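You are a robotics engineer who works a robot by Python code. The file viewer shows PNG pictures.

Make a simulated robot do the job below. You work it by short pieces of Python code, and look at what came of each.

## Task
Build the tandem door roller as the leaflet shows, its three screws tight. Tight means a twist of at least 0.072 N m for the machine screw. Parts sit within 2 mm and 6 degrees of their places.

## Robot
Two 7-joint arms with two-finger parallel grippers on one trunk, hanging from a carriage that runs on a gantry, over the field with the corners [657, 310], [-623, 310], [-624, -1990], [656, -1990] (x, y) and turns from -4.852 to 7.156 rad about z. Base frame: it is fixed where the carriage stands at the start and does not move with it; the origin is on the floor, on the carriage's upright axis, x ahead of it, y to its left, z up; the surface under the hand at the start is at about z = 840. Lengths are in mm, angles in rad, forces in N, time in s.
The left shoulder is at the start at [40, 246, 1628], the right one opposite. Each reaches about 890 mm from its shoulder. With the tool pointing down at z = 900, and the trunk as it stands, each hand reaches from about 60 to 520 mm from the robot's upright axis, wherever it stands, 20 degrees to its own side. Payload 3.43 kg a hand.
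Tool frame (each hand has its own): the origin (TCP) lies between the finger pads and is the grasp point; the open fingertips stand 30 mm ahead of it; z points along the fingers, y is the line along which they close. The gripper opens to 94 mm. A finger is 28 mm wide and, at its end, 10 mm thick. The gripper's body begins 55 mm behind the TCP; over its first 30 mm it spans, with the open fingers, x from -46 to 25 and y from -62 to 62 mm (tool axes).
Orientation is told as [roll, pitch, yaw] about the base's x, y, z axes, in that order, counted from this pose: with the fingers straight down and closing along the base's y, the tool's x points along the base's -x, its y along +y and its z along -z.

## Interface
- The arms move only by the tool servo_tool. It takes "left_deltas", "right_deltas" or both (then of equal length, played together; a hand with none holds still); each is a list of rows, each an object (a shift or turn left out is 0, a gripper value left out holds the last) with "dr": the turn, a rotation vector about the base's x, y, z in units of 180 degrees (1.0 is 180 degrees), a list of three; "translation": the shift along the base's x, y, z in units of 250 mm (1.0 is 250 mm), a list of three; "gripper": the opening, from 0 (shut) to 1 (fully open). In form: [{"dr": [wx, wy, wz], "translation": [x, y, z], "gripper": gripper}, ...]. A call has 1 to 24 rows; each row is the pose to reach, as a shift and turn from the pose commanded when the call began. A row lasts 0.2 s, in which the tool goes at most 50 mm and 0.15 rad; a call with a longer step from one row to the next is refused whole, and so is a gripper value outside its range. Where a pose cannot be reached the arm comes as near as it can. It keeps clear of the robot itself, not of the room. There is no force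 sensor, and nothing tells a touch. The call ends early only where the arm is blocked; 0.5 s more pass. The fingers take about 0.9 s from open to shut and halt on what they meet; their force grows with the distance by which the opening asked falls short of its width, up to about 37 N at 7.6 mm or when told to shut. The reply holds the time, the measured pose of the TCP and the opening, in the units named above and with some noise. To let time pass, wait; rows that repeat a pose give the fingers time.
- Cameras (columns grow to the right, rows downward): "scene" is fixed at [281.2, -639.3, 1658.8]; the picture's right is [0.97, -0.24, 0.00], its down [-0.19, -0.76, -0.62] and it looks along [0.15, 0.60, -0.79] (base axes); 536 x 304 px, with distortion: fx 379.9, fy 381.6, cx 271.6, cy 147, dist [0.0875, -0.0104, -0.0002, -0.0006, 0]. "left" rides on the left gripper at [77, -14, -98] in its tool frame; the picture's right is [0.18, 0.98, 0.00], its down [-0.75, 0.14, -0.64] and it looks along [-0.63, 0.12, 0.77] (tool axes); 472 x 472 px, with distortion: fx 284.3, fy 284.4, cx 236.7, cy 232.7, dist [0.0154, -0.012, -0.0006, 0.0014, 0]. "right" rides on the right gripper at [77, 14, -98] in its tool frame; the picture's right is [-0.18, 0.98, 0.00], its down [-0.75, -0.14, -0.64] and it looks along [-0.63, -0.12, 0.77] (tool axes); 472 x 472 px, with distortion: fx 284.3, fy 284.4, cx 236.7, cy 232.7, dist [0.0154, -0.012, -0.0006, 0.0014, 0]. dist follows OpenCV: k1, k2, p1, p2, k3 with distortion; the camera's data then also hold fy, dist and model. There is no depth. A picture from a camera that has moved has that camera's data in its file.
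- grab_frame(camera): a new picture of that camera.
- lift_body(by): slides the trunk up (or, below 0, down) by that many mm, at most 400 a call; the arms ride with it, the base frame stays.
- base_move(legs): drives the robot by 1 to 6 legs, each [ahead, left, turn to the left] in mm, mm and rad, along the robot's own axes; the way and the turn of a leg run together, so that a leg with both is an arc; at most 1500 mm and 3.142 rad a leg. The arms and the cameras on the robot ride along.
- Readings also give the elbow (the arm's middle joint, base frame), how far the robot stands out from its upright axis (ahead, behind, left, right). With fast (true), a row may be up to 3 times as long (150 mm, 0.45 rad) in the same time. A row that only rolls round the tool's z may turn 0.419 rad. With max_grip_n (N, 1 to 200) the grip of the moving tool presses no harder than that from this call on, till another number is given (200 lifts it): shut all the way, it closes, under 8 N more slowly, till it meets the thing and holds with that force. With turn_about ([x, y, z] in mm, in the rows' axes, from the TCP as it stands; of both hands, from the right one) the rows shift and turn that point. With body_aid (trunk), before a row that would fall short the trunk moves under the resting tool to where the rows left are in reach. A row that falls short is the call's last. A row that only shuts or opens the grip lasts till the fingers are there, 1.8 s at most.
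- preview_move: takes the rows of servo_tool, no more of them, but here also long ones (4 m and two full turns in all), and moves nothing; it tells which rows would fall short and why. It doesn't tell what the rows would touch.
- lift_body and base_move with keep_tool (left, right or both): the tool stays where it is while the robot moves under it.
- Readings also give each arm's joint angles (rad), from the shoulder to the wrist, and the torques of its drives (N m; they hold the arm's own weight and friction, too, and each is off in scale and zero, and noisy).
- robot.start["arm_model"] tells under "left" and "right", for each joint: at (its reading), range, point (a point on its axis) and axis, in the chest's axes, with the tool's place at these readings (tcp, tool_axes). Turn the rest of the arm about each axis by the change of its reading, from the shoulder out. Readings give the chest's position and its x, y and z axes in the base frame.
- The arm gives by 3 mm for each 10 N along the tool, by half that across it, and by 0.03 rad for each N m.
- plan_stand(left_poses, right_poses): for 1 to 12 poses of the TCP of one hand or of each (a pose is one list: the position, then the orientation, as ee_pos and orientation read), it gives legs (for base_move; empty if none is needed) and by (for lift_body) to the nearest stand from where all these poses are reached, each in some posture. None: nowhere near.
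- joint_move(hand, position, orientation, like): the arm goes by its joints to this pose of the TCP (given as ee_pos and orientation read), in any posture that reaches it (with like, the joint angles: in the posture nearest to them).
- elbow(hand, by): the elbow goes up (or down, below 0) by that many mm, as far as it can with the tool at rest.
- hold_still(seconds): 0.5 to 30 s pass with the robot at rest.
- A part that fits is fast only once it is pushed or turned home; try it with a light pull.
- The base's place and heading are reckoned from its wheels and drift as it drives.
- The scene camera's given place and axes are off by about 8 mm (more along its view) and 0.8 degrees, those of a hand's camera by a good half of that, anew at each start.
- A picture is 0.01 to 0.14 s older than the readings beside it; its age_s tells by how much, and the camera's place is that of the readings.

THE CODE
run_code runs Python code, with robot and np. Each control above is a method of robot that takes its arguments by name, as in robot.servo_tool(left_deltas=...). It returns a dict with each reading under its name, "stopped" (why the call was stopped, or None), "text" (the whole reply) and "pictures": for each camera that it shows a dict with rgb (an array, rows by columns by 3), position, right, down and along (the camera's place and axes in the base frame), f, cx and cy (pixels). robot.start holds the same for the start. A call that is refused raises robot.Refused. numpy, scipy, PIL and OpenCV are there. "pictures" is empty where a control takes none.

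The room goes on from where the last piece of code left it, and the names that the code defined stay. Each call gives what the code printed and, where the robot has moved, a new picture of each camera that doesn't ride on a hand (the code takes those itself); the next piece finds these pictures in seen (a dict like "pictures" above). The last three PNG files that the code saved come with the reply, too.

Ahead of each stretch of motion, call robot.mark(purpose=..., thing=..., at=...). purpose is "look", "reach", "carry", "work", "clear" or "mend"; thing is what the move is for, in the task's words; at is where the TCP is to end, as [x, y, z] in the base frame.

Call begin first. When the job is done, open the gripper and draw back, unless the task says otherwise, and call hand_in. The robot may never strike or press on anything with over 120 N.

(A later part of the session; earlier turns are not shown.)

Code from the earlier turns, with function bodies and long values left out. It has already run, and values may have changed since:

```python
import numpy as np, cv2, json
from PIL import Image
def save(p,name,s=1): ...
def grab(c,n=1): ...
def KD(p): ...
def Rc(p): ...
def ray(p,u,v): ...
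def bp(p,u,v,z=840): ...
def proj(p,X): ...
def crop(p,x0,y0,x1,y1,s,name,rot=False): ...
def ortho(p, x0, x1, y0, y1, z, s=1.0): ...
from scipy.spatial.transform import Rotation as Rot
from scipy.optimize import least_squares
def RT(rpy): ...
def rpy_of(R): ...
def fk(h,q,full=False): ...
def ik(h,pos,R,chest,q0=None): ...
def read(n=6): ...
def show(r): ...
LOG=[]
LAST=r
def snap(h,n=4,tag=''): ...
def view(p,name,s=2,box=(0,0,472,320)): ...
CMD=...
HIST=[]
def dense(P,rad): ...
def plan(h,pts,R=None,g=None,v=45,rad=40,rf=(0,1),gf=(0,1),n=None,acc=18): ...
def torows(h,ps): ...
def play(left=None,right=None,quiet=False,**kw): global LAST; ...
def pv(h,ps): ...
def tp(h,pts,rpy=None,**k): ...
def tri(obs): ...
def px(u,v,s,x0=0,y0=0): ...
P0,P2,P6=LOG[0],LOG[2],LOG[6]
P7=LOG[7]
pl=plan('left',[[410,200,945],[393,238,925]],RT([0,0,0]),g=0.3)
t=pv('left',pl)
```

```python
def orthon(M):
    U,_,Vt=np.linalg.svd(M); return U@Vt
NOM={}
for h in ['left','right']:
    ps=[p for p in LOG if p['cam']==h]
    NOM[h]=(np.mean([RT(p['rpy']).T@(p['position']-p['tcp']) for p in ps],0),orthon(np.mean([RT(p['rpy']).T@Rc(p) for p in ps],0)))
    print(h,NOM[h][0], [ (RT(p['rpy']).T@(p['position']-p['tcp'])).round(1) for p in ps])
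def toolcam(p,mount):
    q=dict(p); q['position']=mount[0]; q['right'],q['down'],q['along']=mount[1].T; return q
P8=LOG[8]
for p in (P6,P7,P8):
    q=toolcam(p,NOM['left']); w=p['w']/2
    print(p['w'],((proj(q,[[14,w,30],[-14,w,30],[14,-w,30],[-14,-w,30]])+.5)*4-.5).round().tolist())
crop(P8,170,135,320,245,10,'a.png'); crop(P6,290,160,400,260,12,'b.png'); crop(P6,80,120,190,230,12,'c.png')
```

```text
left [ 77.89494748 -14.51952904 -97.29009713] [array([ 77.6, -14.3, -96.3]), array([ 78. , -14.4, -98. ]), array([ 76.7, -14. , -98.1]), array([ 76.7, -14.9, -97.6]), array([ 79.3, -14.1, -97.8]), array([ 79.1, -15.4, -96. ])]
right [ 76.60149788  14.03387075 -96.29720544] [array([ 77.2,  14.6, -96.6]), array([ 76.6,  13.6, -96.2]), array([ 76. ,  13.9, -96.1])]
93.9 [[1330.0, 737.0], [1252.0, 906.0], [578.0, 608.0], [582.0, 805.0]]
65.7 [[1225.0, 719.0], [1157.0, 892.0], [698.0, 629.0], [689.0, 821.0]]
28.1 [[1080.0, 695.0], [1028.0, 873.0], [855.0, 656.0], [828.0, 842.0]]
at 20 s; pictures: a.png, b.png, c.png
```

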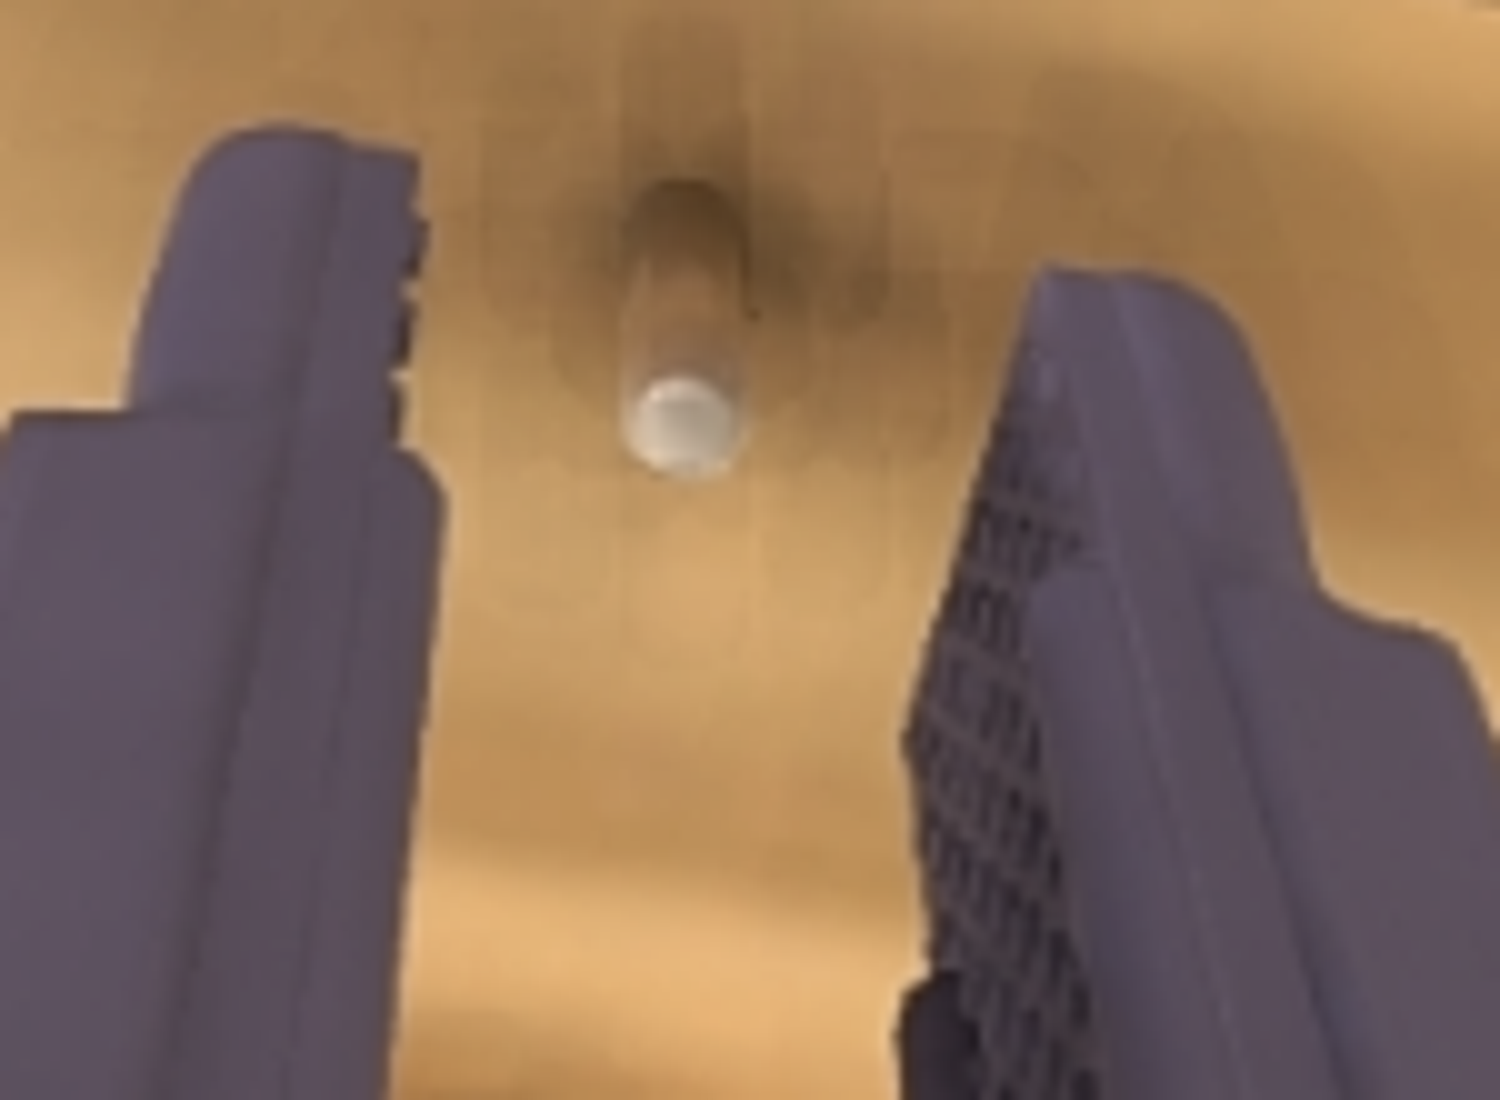

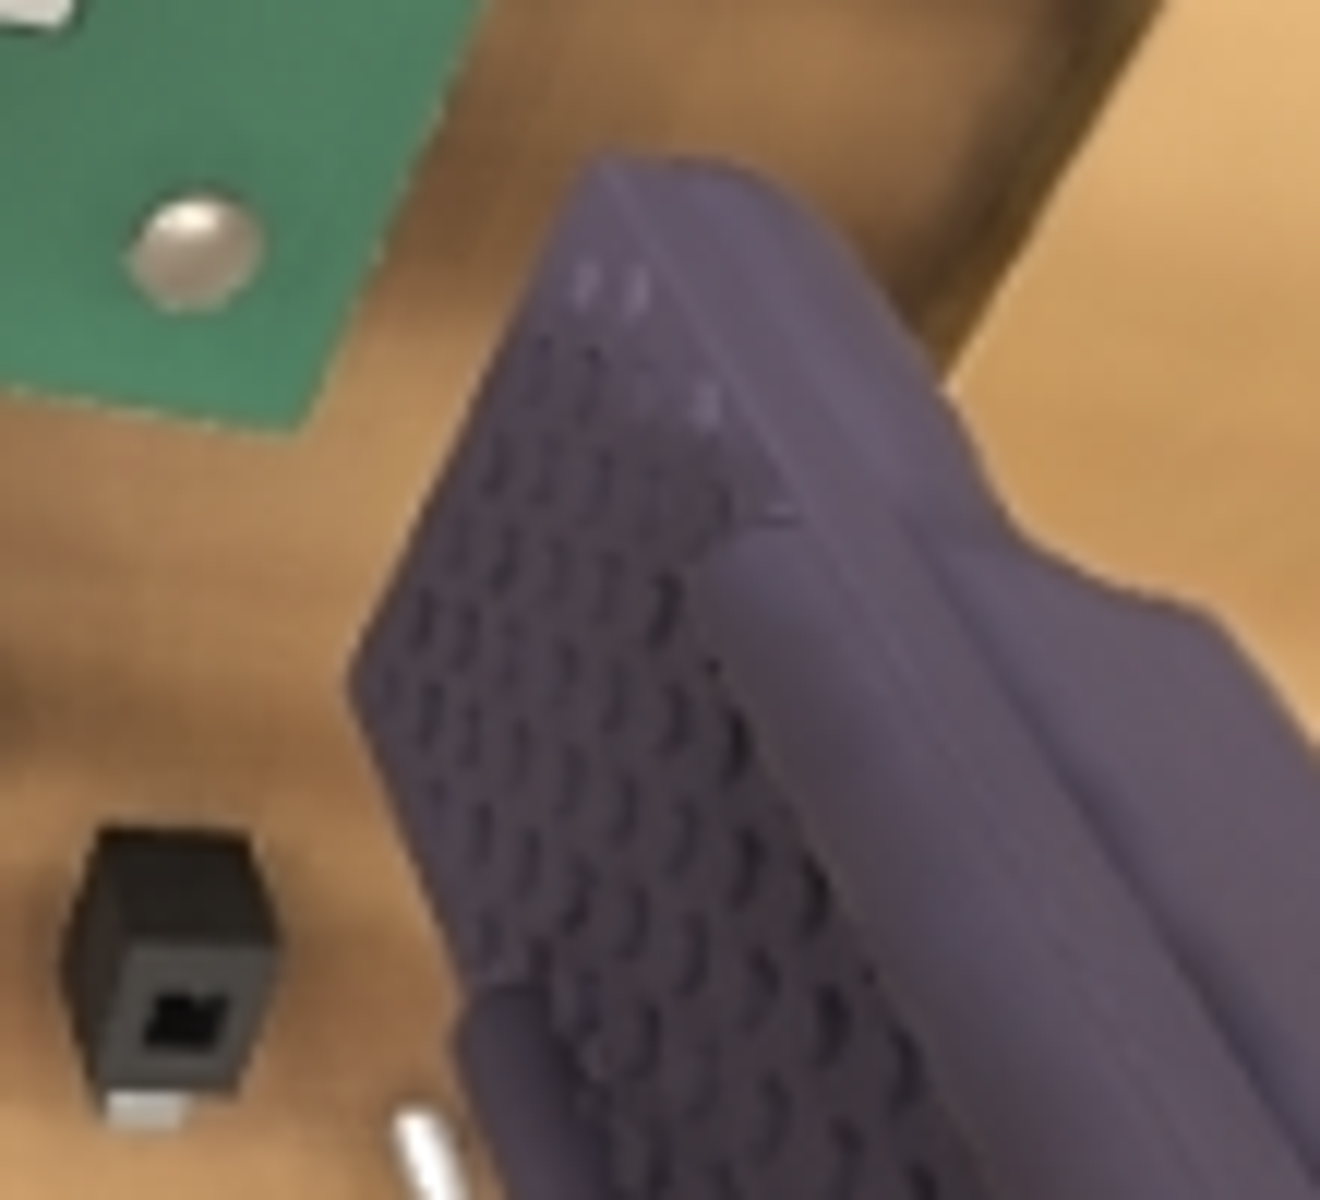

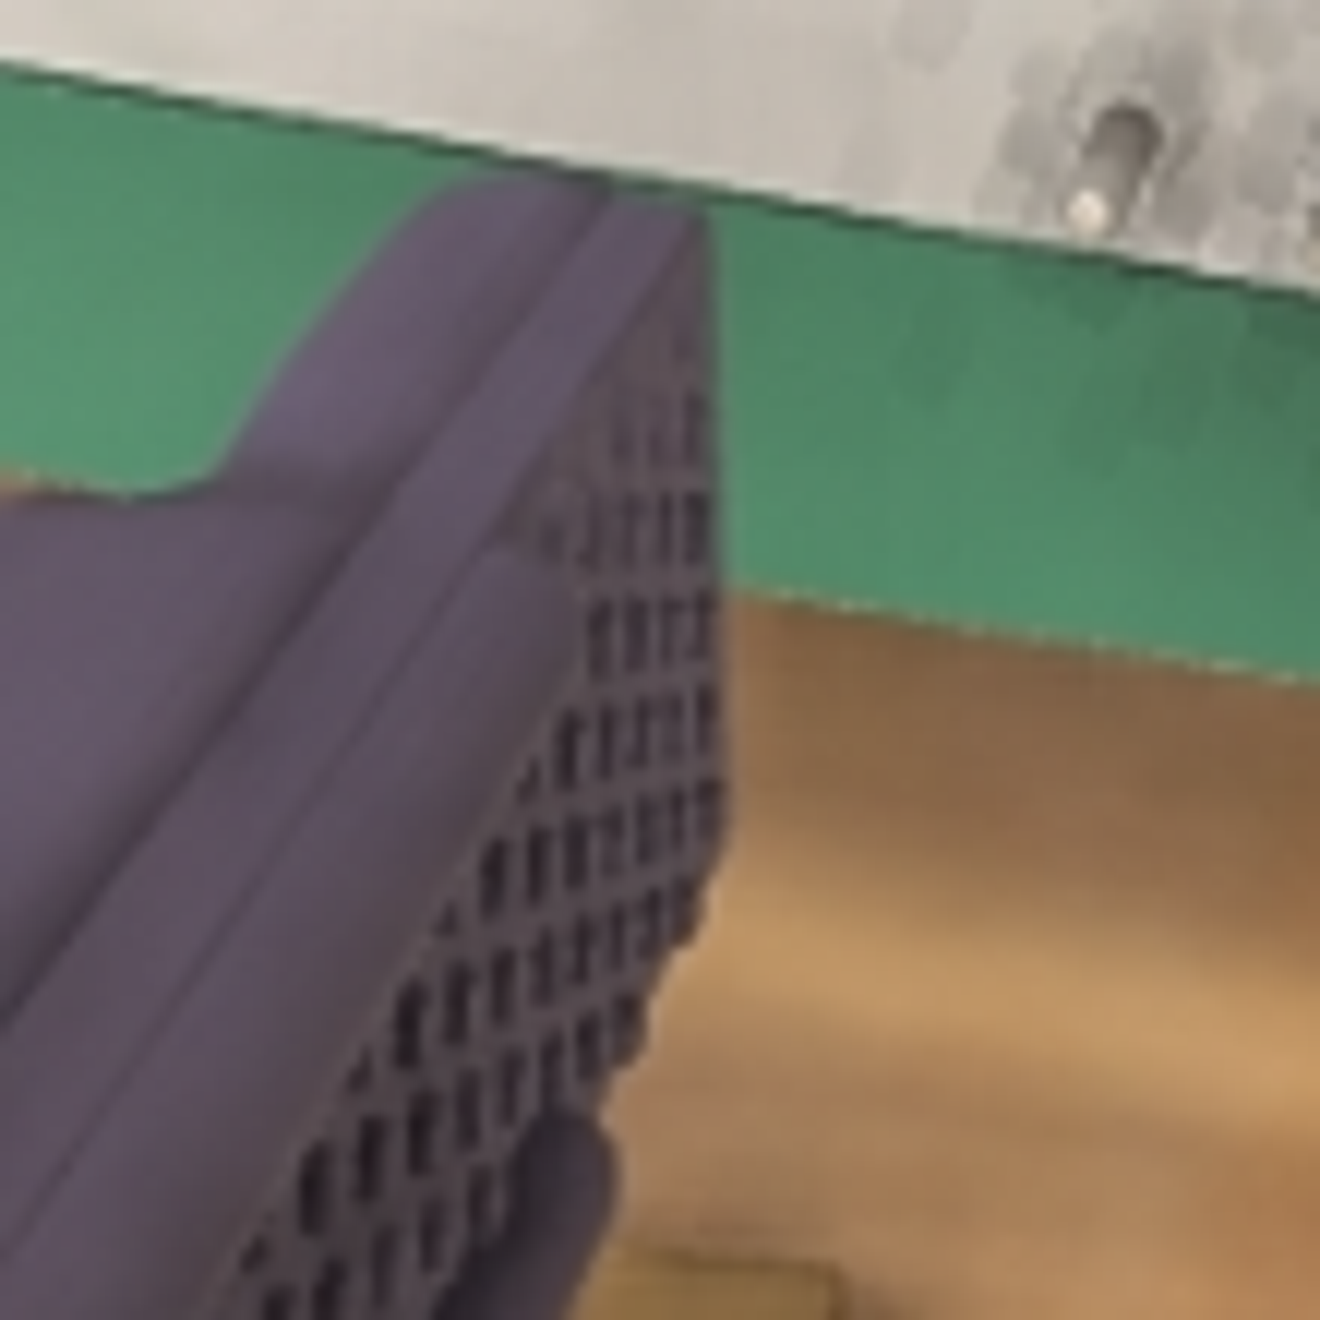

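```python
from scipy.ndimage import map_coordinates, gaussian_filter
from PIL import ImageDraw
def projf(p,X):
    Xc=(np.atleast_2d(X)-p['position'])@Rc(p)
    x=Xc[:,0]/Xc[:,2]; y=Xc[:,1]/Xc[:,2]; r2=x*x+y*y; k1,k2,p1,p2,k3=p['dist']; c=1+k1*r2+k2*r2*r2
    return np.c_[p['f']*(x*c+2*p1*x*y+p2*(r2+2*x*x))+p['cx'],p['fy']*(y*c+p1*(r2+2*y*y)+2*p2*x*y)+p['cy']]
proj=lambda p,X: projf(p,np.array(X,float))
def rays(p,uv):
    K,D=KD(p); xy=cv2.undistortPointsIter(np.array(uv,float).reshape(-1,1,2),K,D,None,None,(3,20,1e-9))[:,0]
    return np.c_[xy,np.ones(len(xy))]@Rc(p).T
def bps(p,uv,z):
    d=rays(p,uv); o=p['position']; return o+d*((z-o[2])/d[:,2])[:,None]
def edges(p,uv,nrm,rng=3,ch=None,sign=0):
    # strongest colour step along each normal; ch = weights on rgb with sign (+1: brighter outward)
    t=np.arange(-rng-1,rng+1.01,.25); im=p['rgbf']
    P=uv[:,None,:]+nrm[:,None,:]*t[None,:,None]
    V=np.stack([map_coordinates(im[...,c],[P[...,1],P[...,0]],order=1,mode='nearest') for c in range(3)],-1)
    V=gaussian_filter(V,(0,2,0)); G=np.gradient(V,.25,axis=1)
    if ch is None: g=np.linalg.norm(G,axis=-1)
    else:
        g=G@np.array(ch,float); g=g*sign if sign else np.abs(g)
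    g2=g.copy(); g2[:,:4]=-1e9; g2[:,-4:]=-1e9; i=g2.argmax(1); k=np.arange(len(uv))
    a,b,c=g[k,i-1],g[k,i],g[k,i+1]; den=a-2*b+c; off=np.where(den<-1e-9,.5*(a-c)/np.where(den<-1e-9,den,-1),0).clip(-1,1)
    tt=t[i]+off*.25; ok=(b>=a)&(b>=c)&(uv[:,0]>2)&(uv[:,0]<469)&(uv[:,1]>2)
    return uv+nrm*tt[:,None],np.where(ok,b,0)
def cpts(X,r,th): return np.array(X,float)+r*np.c_[np.cos(th),np.sin(th),0*th]
def circ(p,X,r,rng=3,ch=None,sign=0,arc=(0,360),fixr=False,n=48,thr=4,it=3):
    X=np.array(X,float); th=np.radians(np.concatenate([np.linspace(a,b,max(4,int(n*(b-a)/360)),endpoint=False) for a,b in np.reshape(arc,(-1,2))]))
    for k in range(it):
        uv=projf(p,cpts(X,r,th)); tg=projf(p,cpts(X,r,th+.01))-uv; nr=np.c_[tg[:,1],-tg[:,0]]; nr/=np.linalg.norm(nr,axis=1)[:,None]
        nr*=np.sign(np.sum(nr*(uv-projf(p,X)),1))[:,None]
        e,s=edges(p,uv,nr,rng if k==0 else min(rng,2),ch,sign); ok=s>thr
        if ok.sum()<4: return dict(X=X,r=r,rms=9,n=0,uv=projf(p,X)[0],e=e[ok])
        Q=bps(p,e[ok],X[2])[:,:2]
        f=lambda v: np.linalg.norm(Q-v[:2],axis=1)-(r if fixr else v[2])
        so=least_squares(f,[X[0],X[1]]+([] if fixr else [r]),loss='cauchy',f_scale=.15)
        X[:2]=so.x[:2]; r=r if fixr else so.x[2]
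    return dict(X=X,r=float(r),rms=float(np.median(np.abs(so.fun))),n=int(ok.sum()),uv=projf(p,X)[0],e=e[ok])
def draw(p,name,box=None,s=4,curves=(),dots=(),c=None,half=60):
    if c is not None:
        x0=int(np.clip(c[0]-half,0,p['rgb'].shape[1]-2*half)); y0=int(np.clip(c[1]-half*.8,0,300)); box=(x0,y0,x0+2*half,y0+int(1.6*half))
    x0,y0,x1,y1=box or (0,0,472,300)
    im=Image.fromarray(p['rgb'][y0:y1,x0:x1]).resize(((x1-x0)*s,(y1-y0)*s),Image.BICUBIC); d=ImageDraw.Draw(im)
    T=lambda uv:[tuple(v) for v in (np.atleast_2d(uv)-[x0,y0]+.5)*s-.5]
    for cv_,col in curves: d.line(T(cv_),fill=col,width=1)
    for uv,col in dots:
        for u,v in T(uv): d.ellipse([u-1.5,v-1.5,u+1.5,v+1.5],fill=col)
    if name: im.save(name)
    return im
TH=np.linspace(0,2*np.pi,49)
def ring(p,X,r): return projf(p,cpts(X,r,TH))
def pr(n,c): print(n,c['X'].round(2),'r',round(c['r'],2),'med',round(c['rms'],2),'n',c['n'])
OBS=[] # (view id, name, uv)
def addc(p,name,uv,z,r,**k):
    c=circ(p,bp(p,*uv,z),r,**k); pr(f"{p['id']} {name}",c); OBS.append((p['id'],name,c['uv'],.2)); return c
def addp(p,name,uv,sd=.5): OBS.append((p['id'],name,np.array(uv),sd))
for p,uv in ((P2,px(673,98,3)),(P7,px(1313,512,4)),(P8,px(578,709,4))): addc(p,'washB',uv,850,11.5,ch=[0,0,1],sign=-1)
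for p,uv in ((P6,px(952,431,4)),(P7,px(226,599,4))): addc(p,'h2',uv,874,4)
for n,uv,r in (('h1',(525,349),4),('s0',(745,359),2.4),('s1',(302,424),2.4),('s2',(1131,573),2.4)): addc(P6,n,px(*uv,4),874,r)
for p,uv in ((P2,px(998,20,3)),(P7,px(1757,483,4)),(P8,px(953,706,4))): addc(p,'pinA',uv,877,2.8,ch=[0,0,1],sign=-1,rng=2)
for p,uv in ((P2,px(37,50,3)),(P6,px(1384,316,4)),(P7,px(620,498,4))): addc(p,'riv1',uv,874,4,ch=[1,0,0],sign=-1)
for p,uv in ((P2,px(129,429,3)),(P6,px(1225,723,4))): addc(p,'riv2',uv,874,4,ch=[1,0,0],sign=-1)
addp(P2,'fc2',px(196,487,3)); addp(P6,'fc2',px(1260,783,4)); addp(P7,'fc2',px(679,926,4))
addp(P6,'fc1',px(1494,231,4)); addp(P7,'fc1',px(703,418,4))
addp(P2,'fb2',px(247,437,3),1); addp(P7,'fb1',px(732,367,4),.7)
addp(P2,'pc2',px(53,361,3)); addp(P6,'pc2',px(1183,648,4)); addp(P6,'pc1',px(1268,397,4)); addp(P7,'pc1',px(537,573,4))
addp(P7,'bc1',px(1142,146,4)); addp(P8,'bc1',px(225,336,4)); addp(P2,'bc2',px(460,670,3)); addp(P7,'bc2',px(908,1090,4))
addp(P2,'scrA',px(427,755,3),.7); addp(P6,'scrA',px(1323,1085,4),.7); addp(P2,'scrAf',px(444,703,3),.7); addp(P6,'scrAf',px(1299,1014,4),.7)
addp(P2,'bushA',px(935,838,3),.7); addp(P6,'bushA',px(1848,1170,4),.7)
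FING=[(93.9,1,1,px(603,155,12,290,160)),(93.9,-1,1,px(345,685,12,290,160)),(93.9,1,-1,px(712,207,12,80,120)),(93.9,-1,-1,px(733,850,12,80,120)),
      (28.1,1,1,px(1037,265,10,170,135)),(28.1,-1,1,px(900,742,10,170,135)),(28.1,1,-1,px(420,152,10,170,135)),
      (65.7,1,1,px(1246,674,4)),(65.7,-1,1,px(1177,851,4)),(65.7,1,-1,px(684,573,4))]
def campose(p,mount,d=np.zeros(6)):
    # mean of the two noisy pose sources, through the nominal mount
    t0,Rm0=NOM[p['cam']]; Ra=RT(p['rpy']); Rb=orthon(Rc(p))@Rm0.T; R=orthon(Ra+Rb)
    t=(p['tcp']+p['position']-R@t0)/2
    R=Rot.from_rotvec(d[3:]).as_matrix()@R; t=t+d[:3]
    q=dict(p); q['position']=t+R@mount[0]; q['right'],q['down'],q['along']=(R@mount[1]).T; q['T']=t; q['RT']=R; return q
def BA(h,FING,verbose=True):
    ob=[o for o in OBS if LOG[o[0]]['cam']==h]; from collections import Counter
    cnt=Counter(o[1] for o in ob); names=[n for n in cnt if cnt[n]>1]; ob=[o for o in ob if o[1] in names]; vs=sorted({o[0] for o in ob})
    X0=np.array([tri([(LOG[o[0]],*o[2]) for o in ob if o[1]==n])[0] for n in names])
    def un(x):
        m=(NOM[h][0]+x[:3],Rot.from_rotvec(x[3:6]).as_matrix()@NOM[h][1]); return m,x[6:9],x[9:9+6*len(vs)].reshape(-1,6),x[9+6*len(vs):].reshape(-1,3)
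    def f(x):
        m,fg,D,X=un(x); r=[x[:3]/6,x[3:6]/.008,(fg-[14,0,30])/[1.5,1.5,.3],(D/[.6,.6,.6,.0015,.0015,.0015]).ravel()]
        cs={v:campose(LOG[v],m,D[i]) for i,v in enumerate(vs)}
        r+=[(projf(cs[v],X[names.index(n)])[0]-uv)/sd for v,n,uv,sd in ob]
        tc=toolcam(LOG[vs[0]],m)
        r+=[(projf(tc,np.array([sx*fg[0],sy*(w/2+fg[1]),fg[2]]))[0]-uv)/.4 for w,sx,sy,uv in FING]
        return np.concatenate(r)
    so=least_squares(f,np.r_[np.zeros(6),14,0,30,np.zeros(6*len(vs)),X0.ravel()],loss='soft_l1',x_scale='jac')
    m,fg,D,X=un(so.x); cov=np.linalg.pinv(so.jac.T@so.jac); sd=np.sqrt(np.diag(cov))
    if verbose:
        print('mount',m[0].round(2),'rot',so.x[3:6].round(4),'sd',sd[:6].round(4),'finger',fg.round(2),'cost',round(so.cost,1),len(so.fun)-len(so.x))
        print('finger res px',(so.fun[-2*len(FING):]*.4).round(1))
        for v,d in zip(vs,D): print(v,d.round(4))
        for n,x in zip(names,X): print(n,x.round(1))
    return m,dict(zip(names,X)),dict(zip(vs,D))
MOUNT={}
MOUNT['left'],LM,DV=BA('left',FING)
```

```text
2 washB [417.96 180.98 850.  ] r 11.91 med 0.06 n 48
7 washB [416.98 181.07 850.  ] r 11.94 med 0.06 n 48
8 washB [416.6  180.17 850.  ] r 11.97 med 0.09 n 48
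6 h2 [460.37  -6.18 874.  ] r 4.15 med 0.04 n 48
7 h2 [459.2  -7.3 874. ] r 4.21 med 0.04 n 48
6 h1 [460.44 -78.51 874.  ] r 4.18 med 0.04 n 48
6 s0 [455.38 -42.3  874.  ] r 2.36 med 0.03 n 48
6 s1 [ 479.56 -117.    874.  ] r 2.35 med 0.04 n 48
6 s2 [479.41  31.83 874.  ] r 2.31 med 0.03 n 48
2 pinA [392.8  238.99 877.  ] r 2.57 med 0.05 n 40
7 pinA [391.15 238.29 877.  ] r 3.02 med 0.12 n 48
8 pinA [390.13 238.94 877.  ] r 3.15 med 0.2 n 48
2 riv1 [429.74  59.59 874.  ] r 4.03 med 0.15 n 48
6 riv1 [430.44  60.25 874.  ] r 4.24 med 0.08 n 48
7 riv1 [429.21  59.53 874.  ] r 4.17 med 0.1 n 48
2 riv2 [506.87  58.93 874.  ] r 4.27 med 0.08 n 48
6 riv2 [507.08  59.99 874.  ] r 4.35 med 0.1 n 48
mount [ 68.71 -14.12 -95.72] rot [-0.0039  0.01   -0.0008] sd [1.1293 0.5999 1.0534 0.0037 0.0086 0.0023] finger [13.74  0.65 30.  ] cost 14.4 42
finger res px [-0.8 -0.1 -0.   0.6 -0.1  0.3 -0.2 -0.6  0.3 -0.1  0.2 -0.5  0.3  0.4
  0.2 -0.6 -0.3  1.   0.  -0.1]
2 [-2.510e-01  5.780e-02  2.481e-01 -2.000e-04  1.100e-03  8.000e-04]
6 [-3.910e-01 -3.442e-01  2.282e-01  2.000e-04 -1.000e-04 -1.000e-04]
7 [ 2.927e-01  5.137e-01 -3.294e-01  1.000e-04 -3.000e-04 -6.000e-04]
8 [ 3.404e-01 -1.540e-01 -1.591e-01  0.000e+00 -1.000e-04  3.000e-04]
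washB [424.5 182.1 848.7]
h2 [466.5  -4.9 872. ]
pinA [399.6 240.6 873.7]
riv1 [436.6  61.4 872.9]
riv2 [513.   61.1 872.4]
fc2 [526.   73.9 871. ]
fc1 [422.   73.8 871.2]
pc2 [498.4  47.4 872. ]
pc1 [451.7  47.5 871.7]
bc1 [376.7 134.9 846. ]
bc2 [595.9 135.1 844.9]
scrA [619.4 128.2 864.4]
scrAf [618.3 127.7 837.6]
bushA [647.7 324.8 845.6]
at 20 s; pictures: none, as the robot has not moved
```

```python
CMD['left']['p']=CMD['left']['p']+[-1.7,0.6,-0.4]
CMD['right']['p']=CMD['right']['p']+[-2.0,0.3,0.3]
HIST0=HIST; HIST=[]
print(tp('left',[[405.5,240.6,912],[405.5,240.6,890]],v=15,rad=10))
print(tp('left',[[405.5,240.6,912],[405.5,240.6,890],[405.5,240.6,930],[440,100,950]],v=25,rad=10))
```

```text
left : row 4 (row 4: the arm would meet the robot's body; short by 5.0 mm and 0.0 rad; alt; )
every row is in reach
at 20 s; pictures: scene
```

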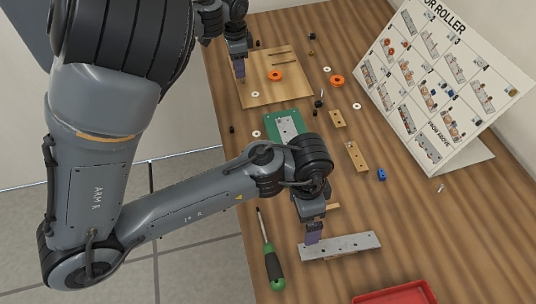

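```python
robot.mark(purpose='reach',thing='axle pin',at=[405.5,240.6,890])
r=robot.elbow(hand='left',by=25); LAST=r; show(r); print(r['left_elbow'])
a=snap('left')
print(tp('left',[[405.5,240.6,912],[405.5,240.6,890]],v=15,rad=10))
```

```text
t 20.6 stopped None
  left [391.7, 239.2, 924.1] [0.002, 0.0, 0.004] 28.1 [-0.639, -0.164, 0.185, 2.171, 0.363, -1.511, -0.599]
  right [430.2, -288.7, 950.0] [0.001, -0.001, 0.005] 93.9 [-0.559, 0.147, -0.206, 2.201, 0.26, -1.625, -0.017]
  chest [187.8, -69.4, 1452.0] [190.5, -67.5, -0.007]
[55.2, 127.6, 1166.8]
left : row 4 (row 4: the arm would meet the robot's body; short by 5.0 mm and 0.0 rad; alt; )
at 21 s; pictures: scene
```

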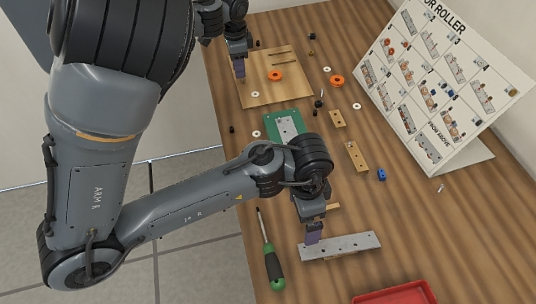

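```python
print(r['text'])
CH=np.array([189,-69.3,1452.]); RCH=Rot.from_euler('z',-0.0047).as_matrix()
def ik2(h,pos,R,q0,j=1,val=None):
    def f(q):
        p,Rr=fk(h,q)
        return np.r_[p+CH-pos,200*Rot.from_matrix(Rr@R.T).as_rotvec(),(20*(q[j]-val) if val is not None else 0),.01*(q-q0)]
    s=least_squares(f,q0); return s.x
q0=np.array(LAST['left_joint angles'])
for val in [0,.15,.3,.45]:
    q=ik2('left',np.array([405.5,240.6,918]),RT([0,0,0]),q0,1,val)
    path=np.array([fk('left',q0+(q-q0)*t)[0]+CH for t in np.linspace(0,1,5)])
    print(q.round(3),(fk('left',q,True)[2][3]+CH).round(),path.round(1).tolist())
```

```text
clock: 20.6
left_ee_pos: [391.7, 239.2, 924.1]
left_orientation: [0.002, 0.0, 0.004]
left_gripper_width: 28.1
left_joint angles: [-0.639, -0.164, 0.185, 2.171, 0.363, -1.511, -0.599]
left_joint torques: [-1.81, -0.02, 0.51, 6.71, 0.1, -0.04, 0.06]
left_elbow: [55.2, 127.6, 1166.8]
left hand out of reach, approached as far as the arm can: row 1
right_ee_pos: [430.2, -288.7, 950.0]
right_orientation: [0.001, -0.001, 0.005]
right_gripper_width: 93.9
right_joint angles: [-0.559, 0.147, -0.206, 2.201, 0.26, -1.625, -0.017]
right_joint torques: [1.35, -1.05, 0.63, 12.96, 0.37, 0.06, -0.19]
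right_elbow: [76.6, -359.9, 1152.9]
trunk travel left (down, up): [-605.0, 176.0]
robot x, y, heading: [190.5, -67.5, -0.007]
stands out: [288.0, 209.0, 362.0, 351.0]
chest position: [187.8, -69.4, 1452.0]
chest axes: [[1.0, -0.0047, 0.0], [0.0047, 1.0, 0.0], [0.0, 0.0, 1.0]]
[-0.515 -0.    -0.024  2.081  1.149 -1.558 -1.128] [  89.  176. 1142.] [[390.1, 239.7, 922.7], [396.9, 241.4, 921.4], [401.6, 242.0, 920.2], [404.3, 241.7, 919.0], [405.5, 240.6, 918.0]]
[-0.438  0.15  -0.167  2.027  1.602 -1.634 -1.387] [ 114.  222. 1135.] [[390.1, 239.7, 922.7], [399.9, 242.5, 921.4], [405.1, 242.9, 920.2], [406.6, 242.0, 919.2], [405.5, 240.6, 918.0]]
[-0.386  0.3   -0.307  1.993  1.837 -1.724 -1.439] [ 134.  268. 1138.] [[390.1, 239.7, 922.7], [403.0, 240.3, 922.0], [408.5, 239.0, 921.3], [408.6, 238.2, 920.1], [405.5, 240.6, 918.0]]
[-0.324  0.45  -0.467  1.968  2.    -1.821 -1.412] [ 156.  312. 1148.] [[390.1, 239.7, 922.7], [408.2, 235.0, 923.6], [414.4, 230.1, 923.6], [412.1, 230.5, 921.8], [405.5, 240.6, 918.0]]
at 21 s; pictures: none, as the robot has not moved
```

```python
def hold(ps,n,g=None):
    q=dict(ps[-1]); 
    if g is not None: q['g']=g
    return ps+[q]*n
for x,z,yaw,v in [(405.5,890,0,25),(405.5,890,0,20),(407,892,0,20),(405.5,890,.2,20),(405.5,890,.35,20),(405.5,890,-.2,20)]:
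    ps=plan('left',[[x,240.6,912],[x,240.6,z]],RT([0,0,yaw]),v=v,rad=10); ps=hold(ps,3,0.0)
    print(x,z,yaw,v,len(ps),pv('left',ps)[:110])
```

```text
405.5 890 0 25 5 left hand would fall short: row 2, 3, 4, 5 (row 2: the arm would meet the robot's body; short by 6.0 mm and 0.
405.5 890 0 20 5 left hand would fall short: row 2, 3, 4, 5 (row 2: the arm would meet the robot's body; short by 6.0 mm and 0.
407 892 0 20 5 every row is in reach
405.5 890 0.2 20 5 left hand would fall short: row 2, 3, 4, 5 (row 2: the arm would meet the robot's body; short by 5.0 mm and 0.
405.5 890 0.35 20 7 left hand would fall short: row 4, 5, 6, 7 (row 4: the arm would meet the robot's body; short by 4.0 mm and 0.
405.5 890 -0.2 20 5 left hand would fall short: row 2, 3, 4, 5 (row 2: the arm would meet the robot's body; short by 7.0 mm and 0.
at 21 s; pictures: scene
```

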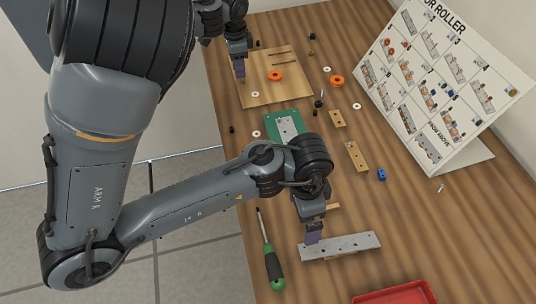

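```python
robot.mark(purpose='reach',thing='axle pin',at=[405.5,240.6,890])
play(plan('left',[[405.5,240.6,927]],v=15))
a=snap('left')
def lift(by):
    global LAST
    r=robot.lift_body(by=by); LAST=r
    for h in CMD: CMD[h]['p']=CMD[h]['p']+[0,0,by]
    for h in CMD: print(h,CMD[h]['p'].round(1),(np.array(r[h+'_ee_pos'])-CMD[h]['p']).round(1))
    print(r['stopped'],r['chest position']); return r
lift(-22)
b=snap('left')
for p in (a,b):
    q=campose(p,MOUNT['left']); print(q['T'].round(1))
    pr('wash',circ(q,LM['washB'],12,ch=[0,0,1],sign=-1)); c=circ(q,LM['pinA'],3,ch=[0,0,1],sign=-1,rng=3); pr('pin',c)
draw(q,'a.png',c=c['uv'],s=10,curves=[(ring(q,LM['pinA'],3),'red'),(ring(q,LM['pinA']-[0,0,27],4),'red')],dots=[(c['e'],'blue')])
print(tp('left',[[405.5,240.6,890]],v=10))
```

```text
t21.3 left cmd [405.5 240.6 927. ] err [ 0.8  0.5 -0.8] rot [0.002 0.002 0.004] w 28.1 q [-0.6, -0.131, 0.175, 2.155, 0.367, -1.543, -0.574] chest 1452.0
left [405.5 240.6 905. ] [-0.5 -0.5 -0.3]
right [ 428.  -289.7  928.3] [1.9 0.2 0.4]
None [188.2, -68.7, 1430.6]
[406.4 240.9 926.5]
wash [425.11 181.98 848.68] r 11.84 med 0.06 n 48
pin [400.21 240.47 873.7 ] r 3.12 med 0.12 n 44
[405.7 240.2 905.2]
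wash [424.65 181.46 848.68] r 11.86 med 0.04 n 48
pin [399.71 239.97 873.7 ] r 3.17 med 0.12 n 48
every row is in reach
at 22 s; pictures: scene, a.png
```

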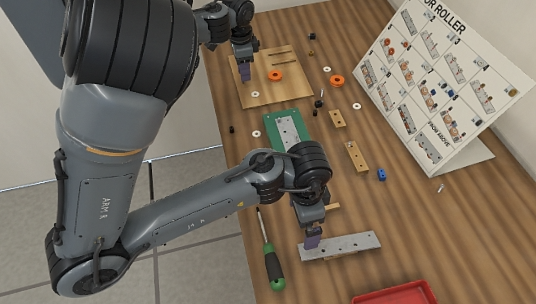

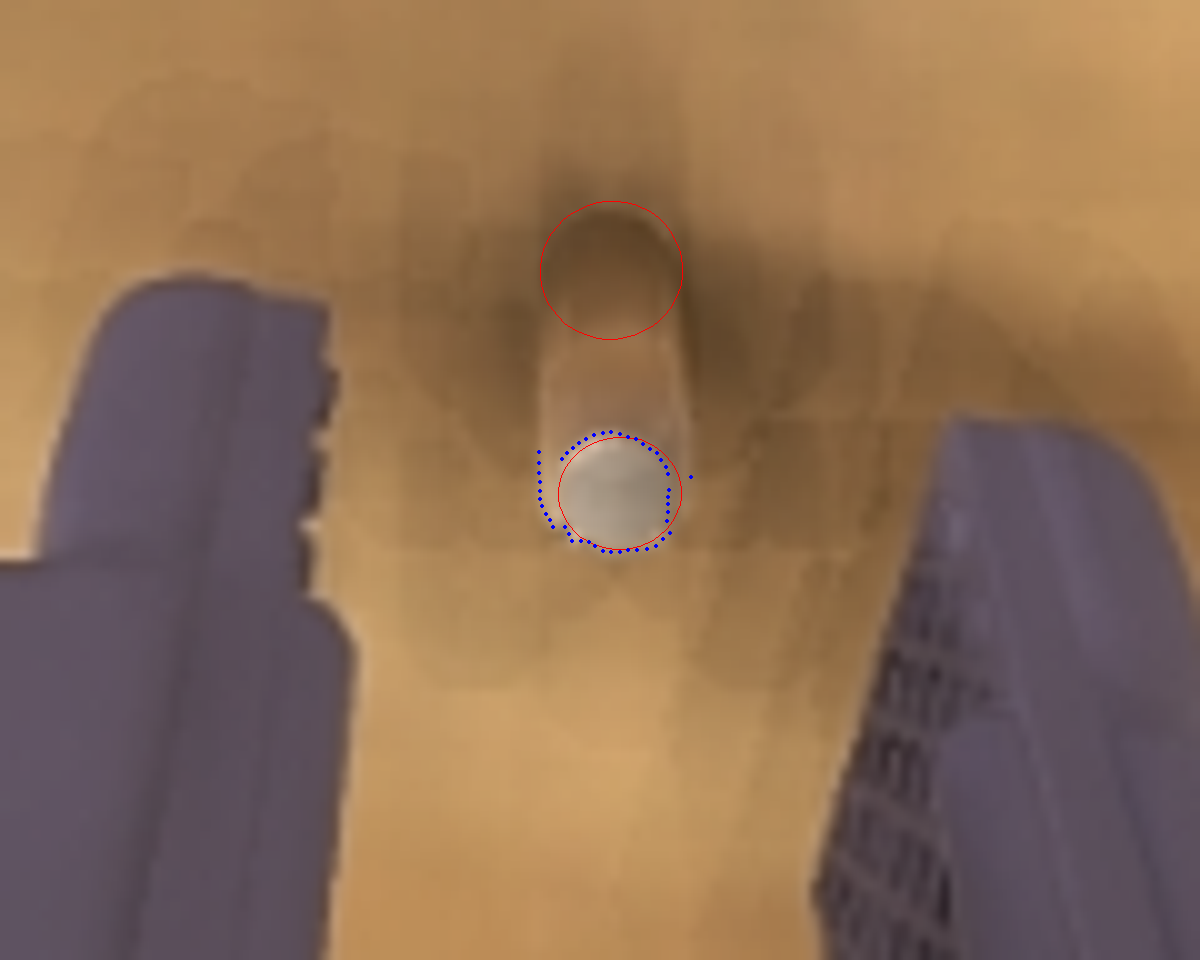

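```python
def grip(h,g,**k):
    c=CMD[h]; return play(**{h:[dict(p=c['p'],R=c['R'],g=g)]},**k)
_snap=snap
def snap(h,n=4,tag=''):
    p=_snap(h,n,tag); p['cmd']=CMD[h]['p'].copy(); p['cmdR']=CMD[h]['R'].copy(); return p
def cam(p,wc=.8):
    # pose: mostly the commanded place, orientation from the two readings
    q=campose(p,MOUNT[p['cam']]); 
    if 'cmd' in p:
        d=wc*(p['cmd']-q['T']); q['position']=q['position']+d; q['T']=q['T']+d
    return q
play(plan('left',[[405.5,240.3,890]],v=10,g=.2))
a=snap('left')
grip('left',0)
b=snap('left')
for p,n in ((a,'a.png'),(b,'b.png')):
    q=cam(p); X=np.array([399.4,240.3,873.7]); pr('wash',circ(q,LM['washB'],12,ch=[0,0,1],sign=-1))
    draw(q,n,c=projf(q,X)[0]-[0,10],s=12,half=45,curves=[(ring(q,X,3),'red'),(ring(q,X-[0,0,27],4),'red')])
```

```text
t23.0 left cmd [405.5 240.3 890. ] err [-0.8 -0.2 -0.3] rot [0.002 0.    0.004] w 19.0 q [-0.588, -0.154, 0.182, 2.112, 0.393, -1.501, -0.618] chest 1430.6
t23.8 left cmd [405.5 240.3 890. ] err [-0.9 -0.2 -0.3] rot [0.002 0.    0.004] w 6.5 q [-0.588, -0.154, 0.182, 2.112, 0.393, -1.501, -0.618] chest 1430.6
wash [425.3  182.2  848.68] r 11.92 med 0.07 n 48
wash [425.36 182.12 848.68] r 11.9 med 0.07 n 48
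at 24 s; pictures: scene, a.png, b.png
```

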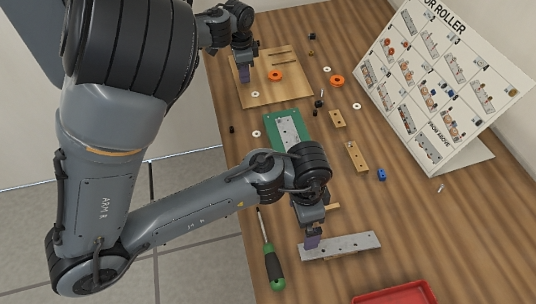

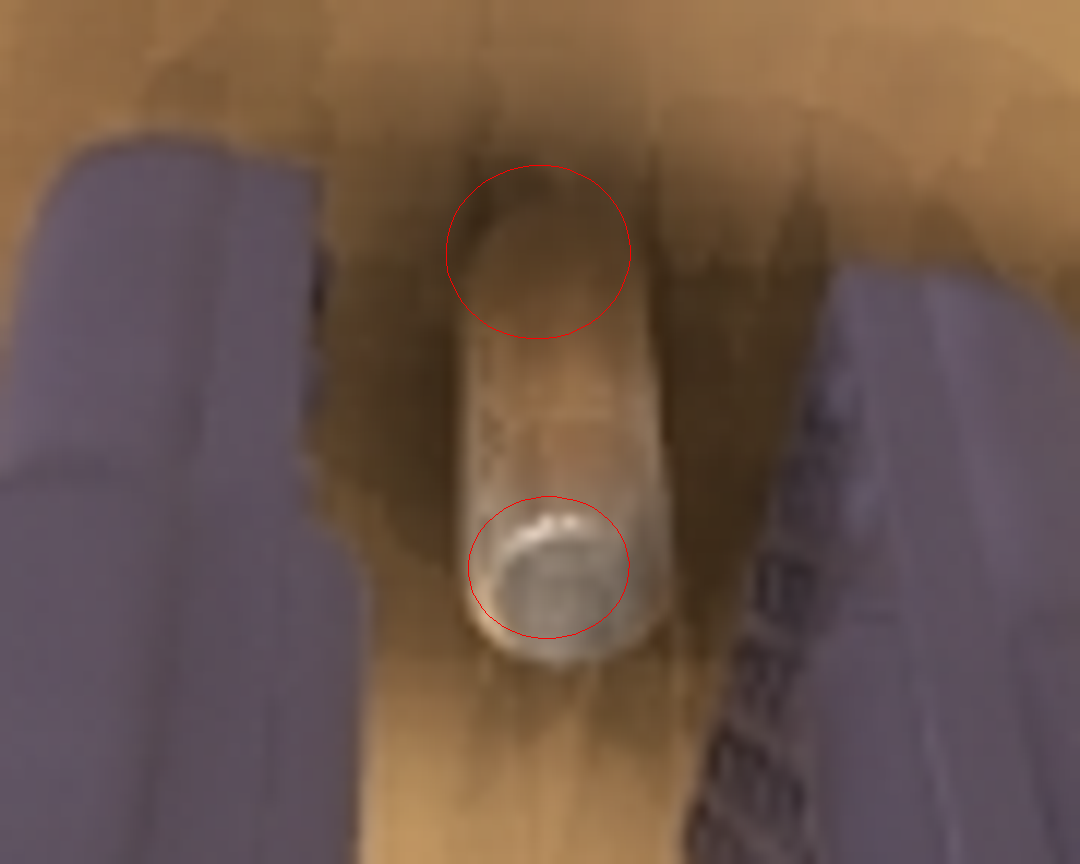

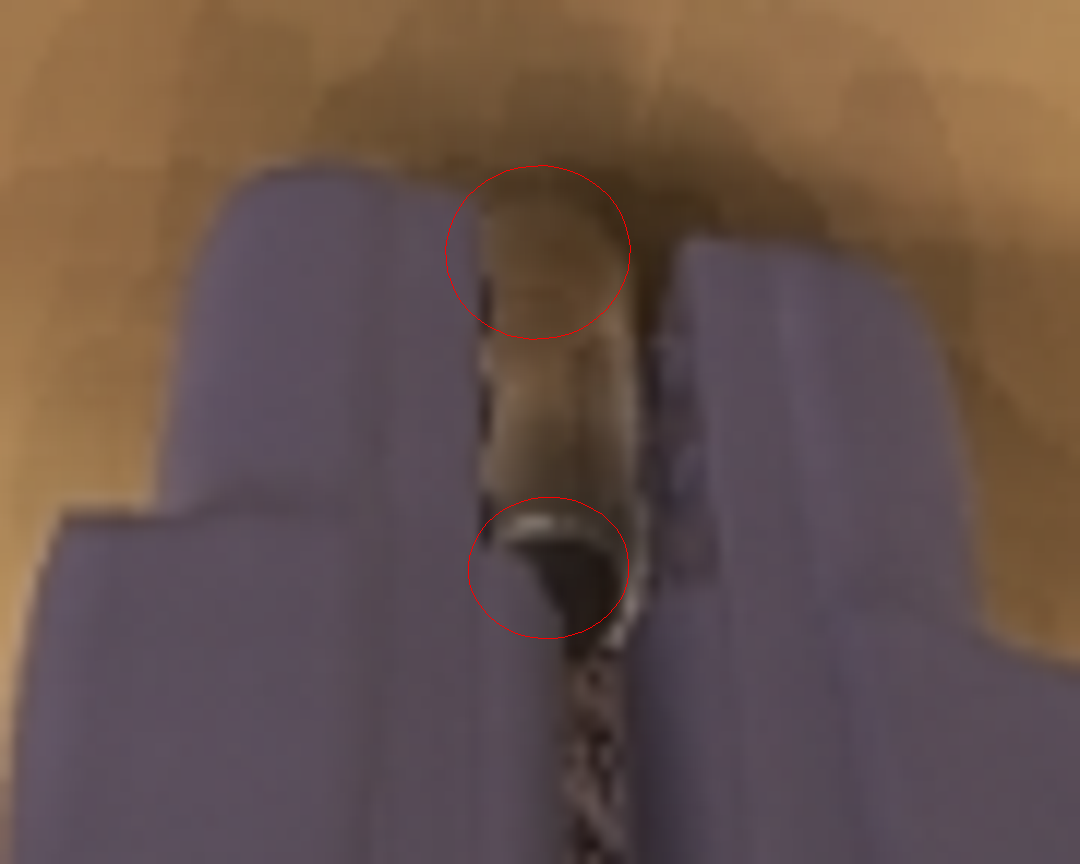

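```python
ps=plan('left',[[405.5,240.3,945],[471.7,-4.6,948],[471.7,-4.6,925]],rad=35)
t=pv('left',ps); print(t)
if t=='every row is in reach':
    robot.mark(purpose='carry',thing='axle pin',at=[471.7,-4.6,925])
    play(ps)
    a=snap('left'); view(a,'a.png',4); crop(a,190,125,290,205,12,'b.png')
```

```text
every row is in reach
t26.2 left cmd [471.7  -4.6 925. ] err [-1.2  0.3 -0.3] rot [-0.     0.     0.004] w 6.5 q [-0.166, 0.213, -0.74, 1.976, 0.3, -1.716, 0.475] chest 1430.6
at 26 s; pictures: scene, a.png, b.png
```

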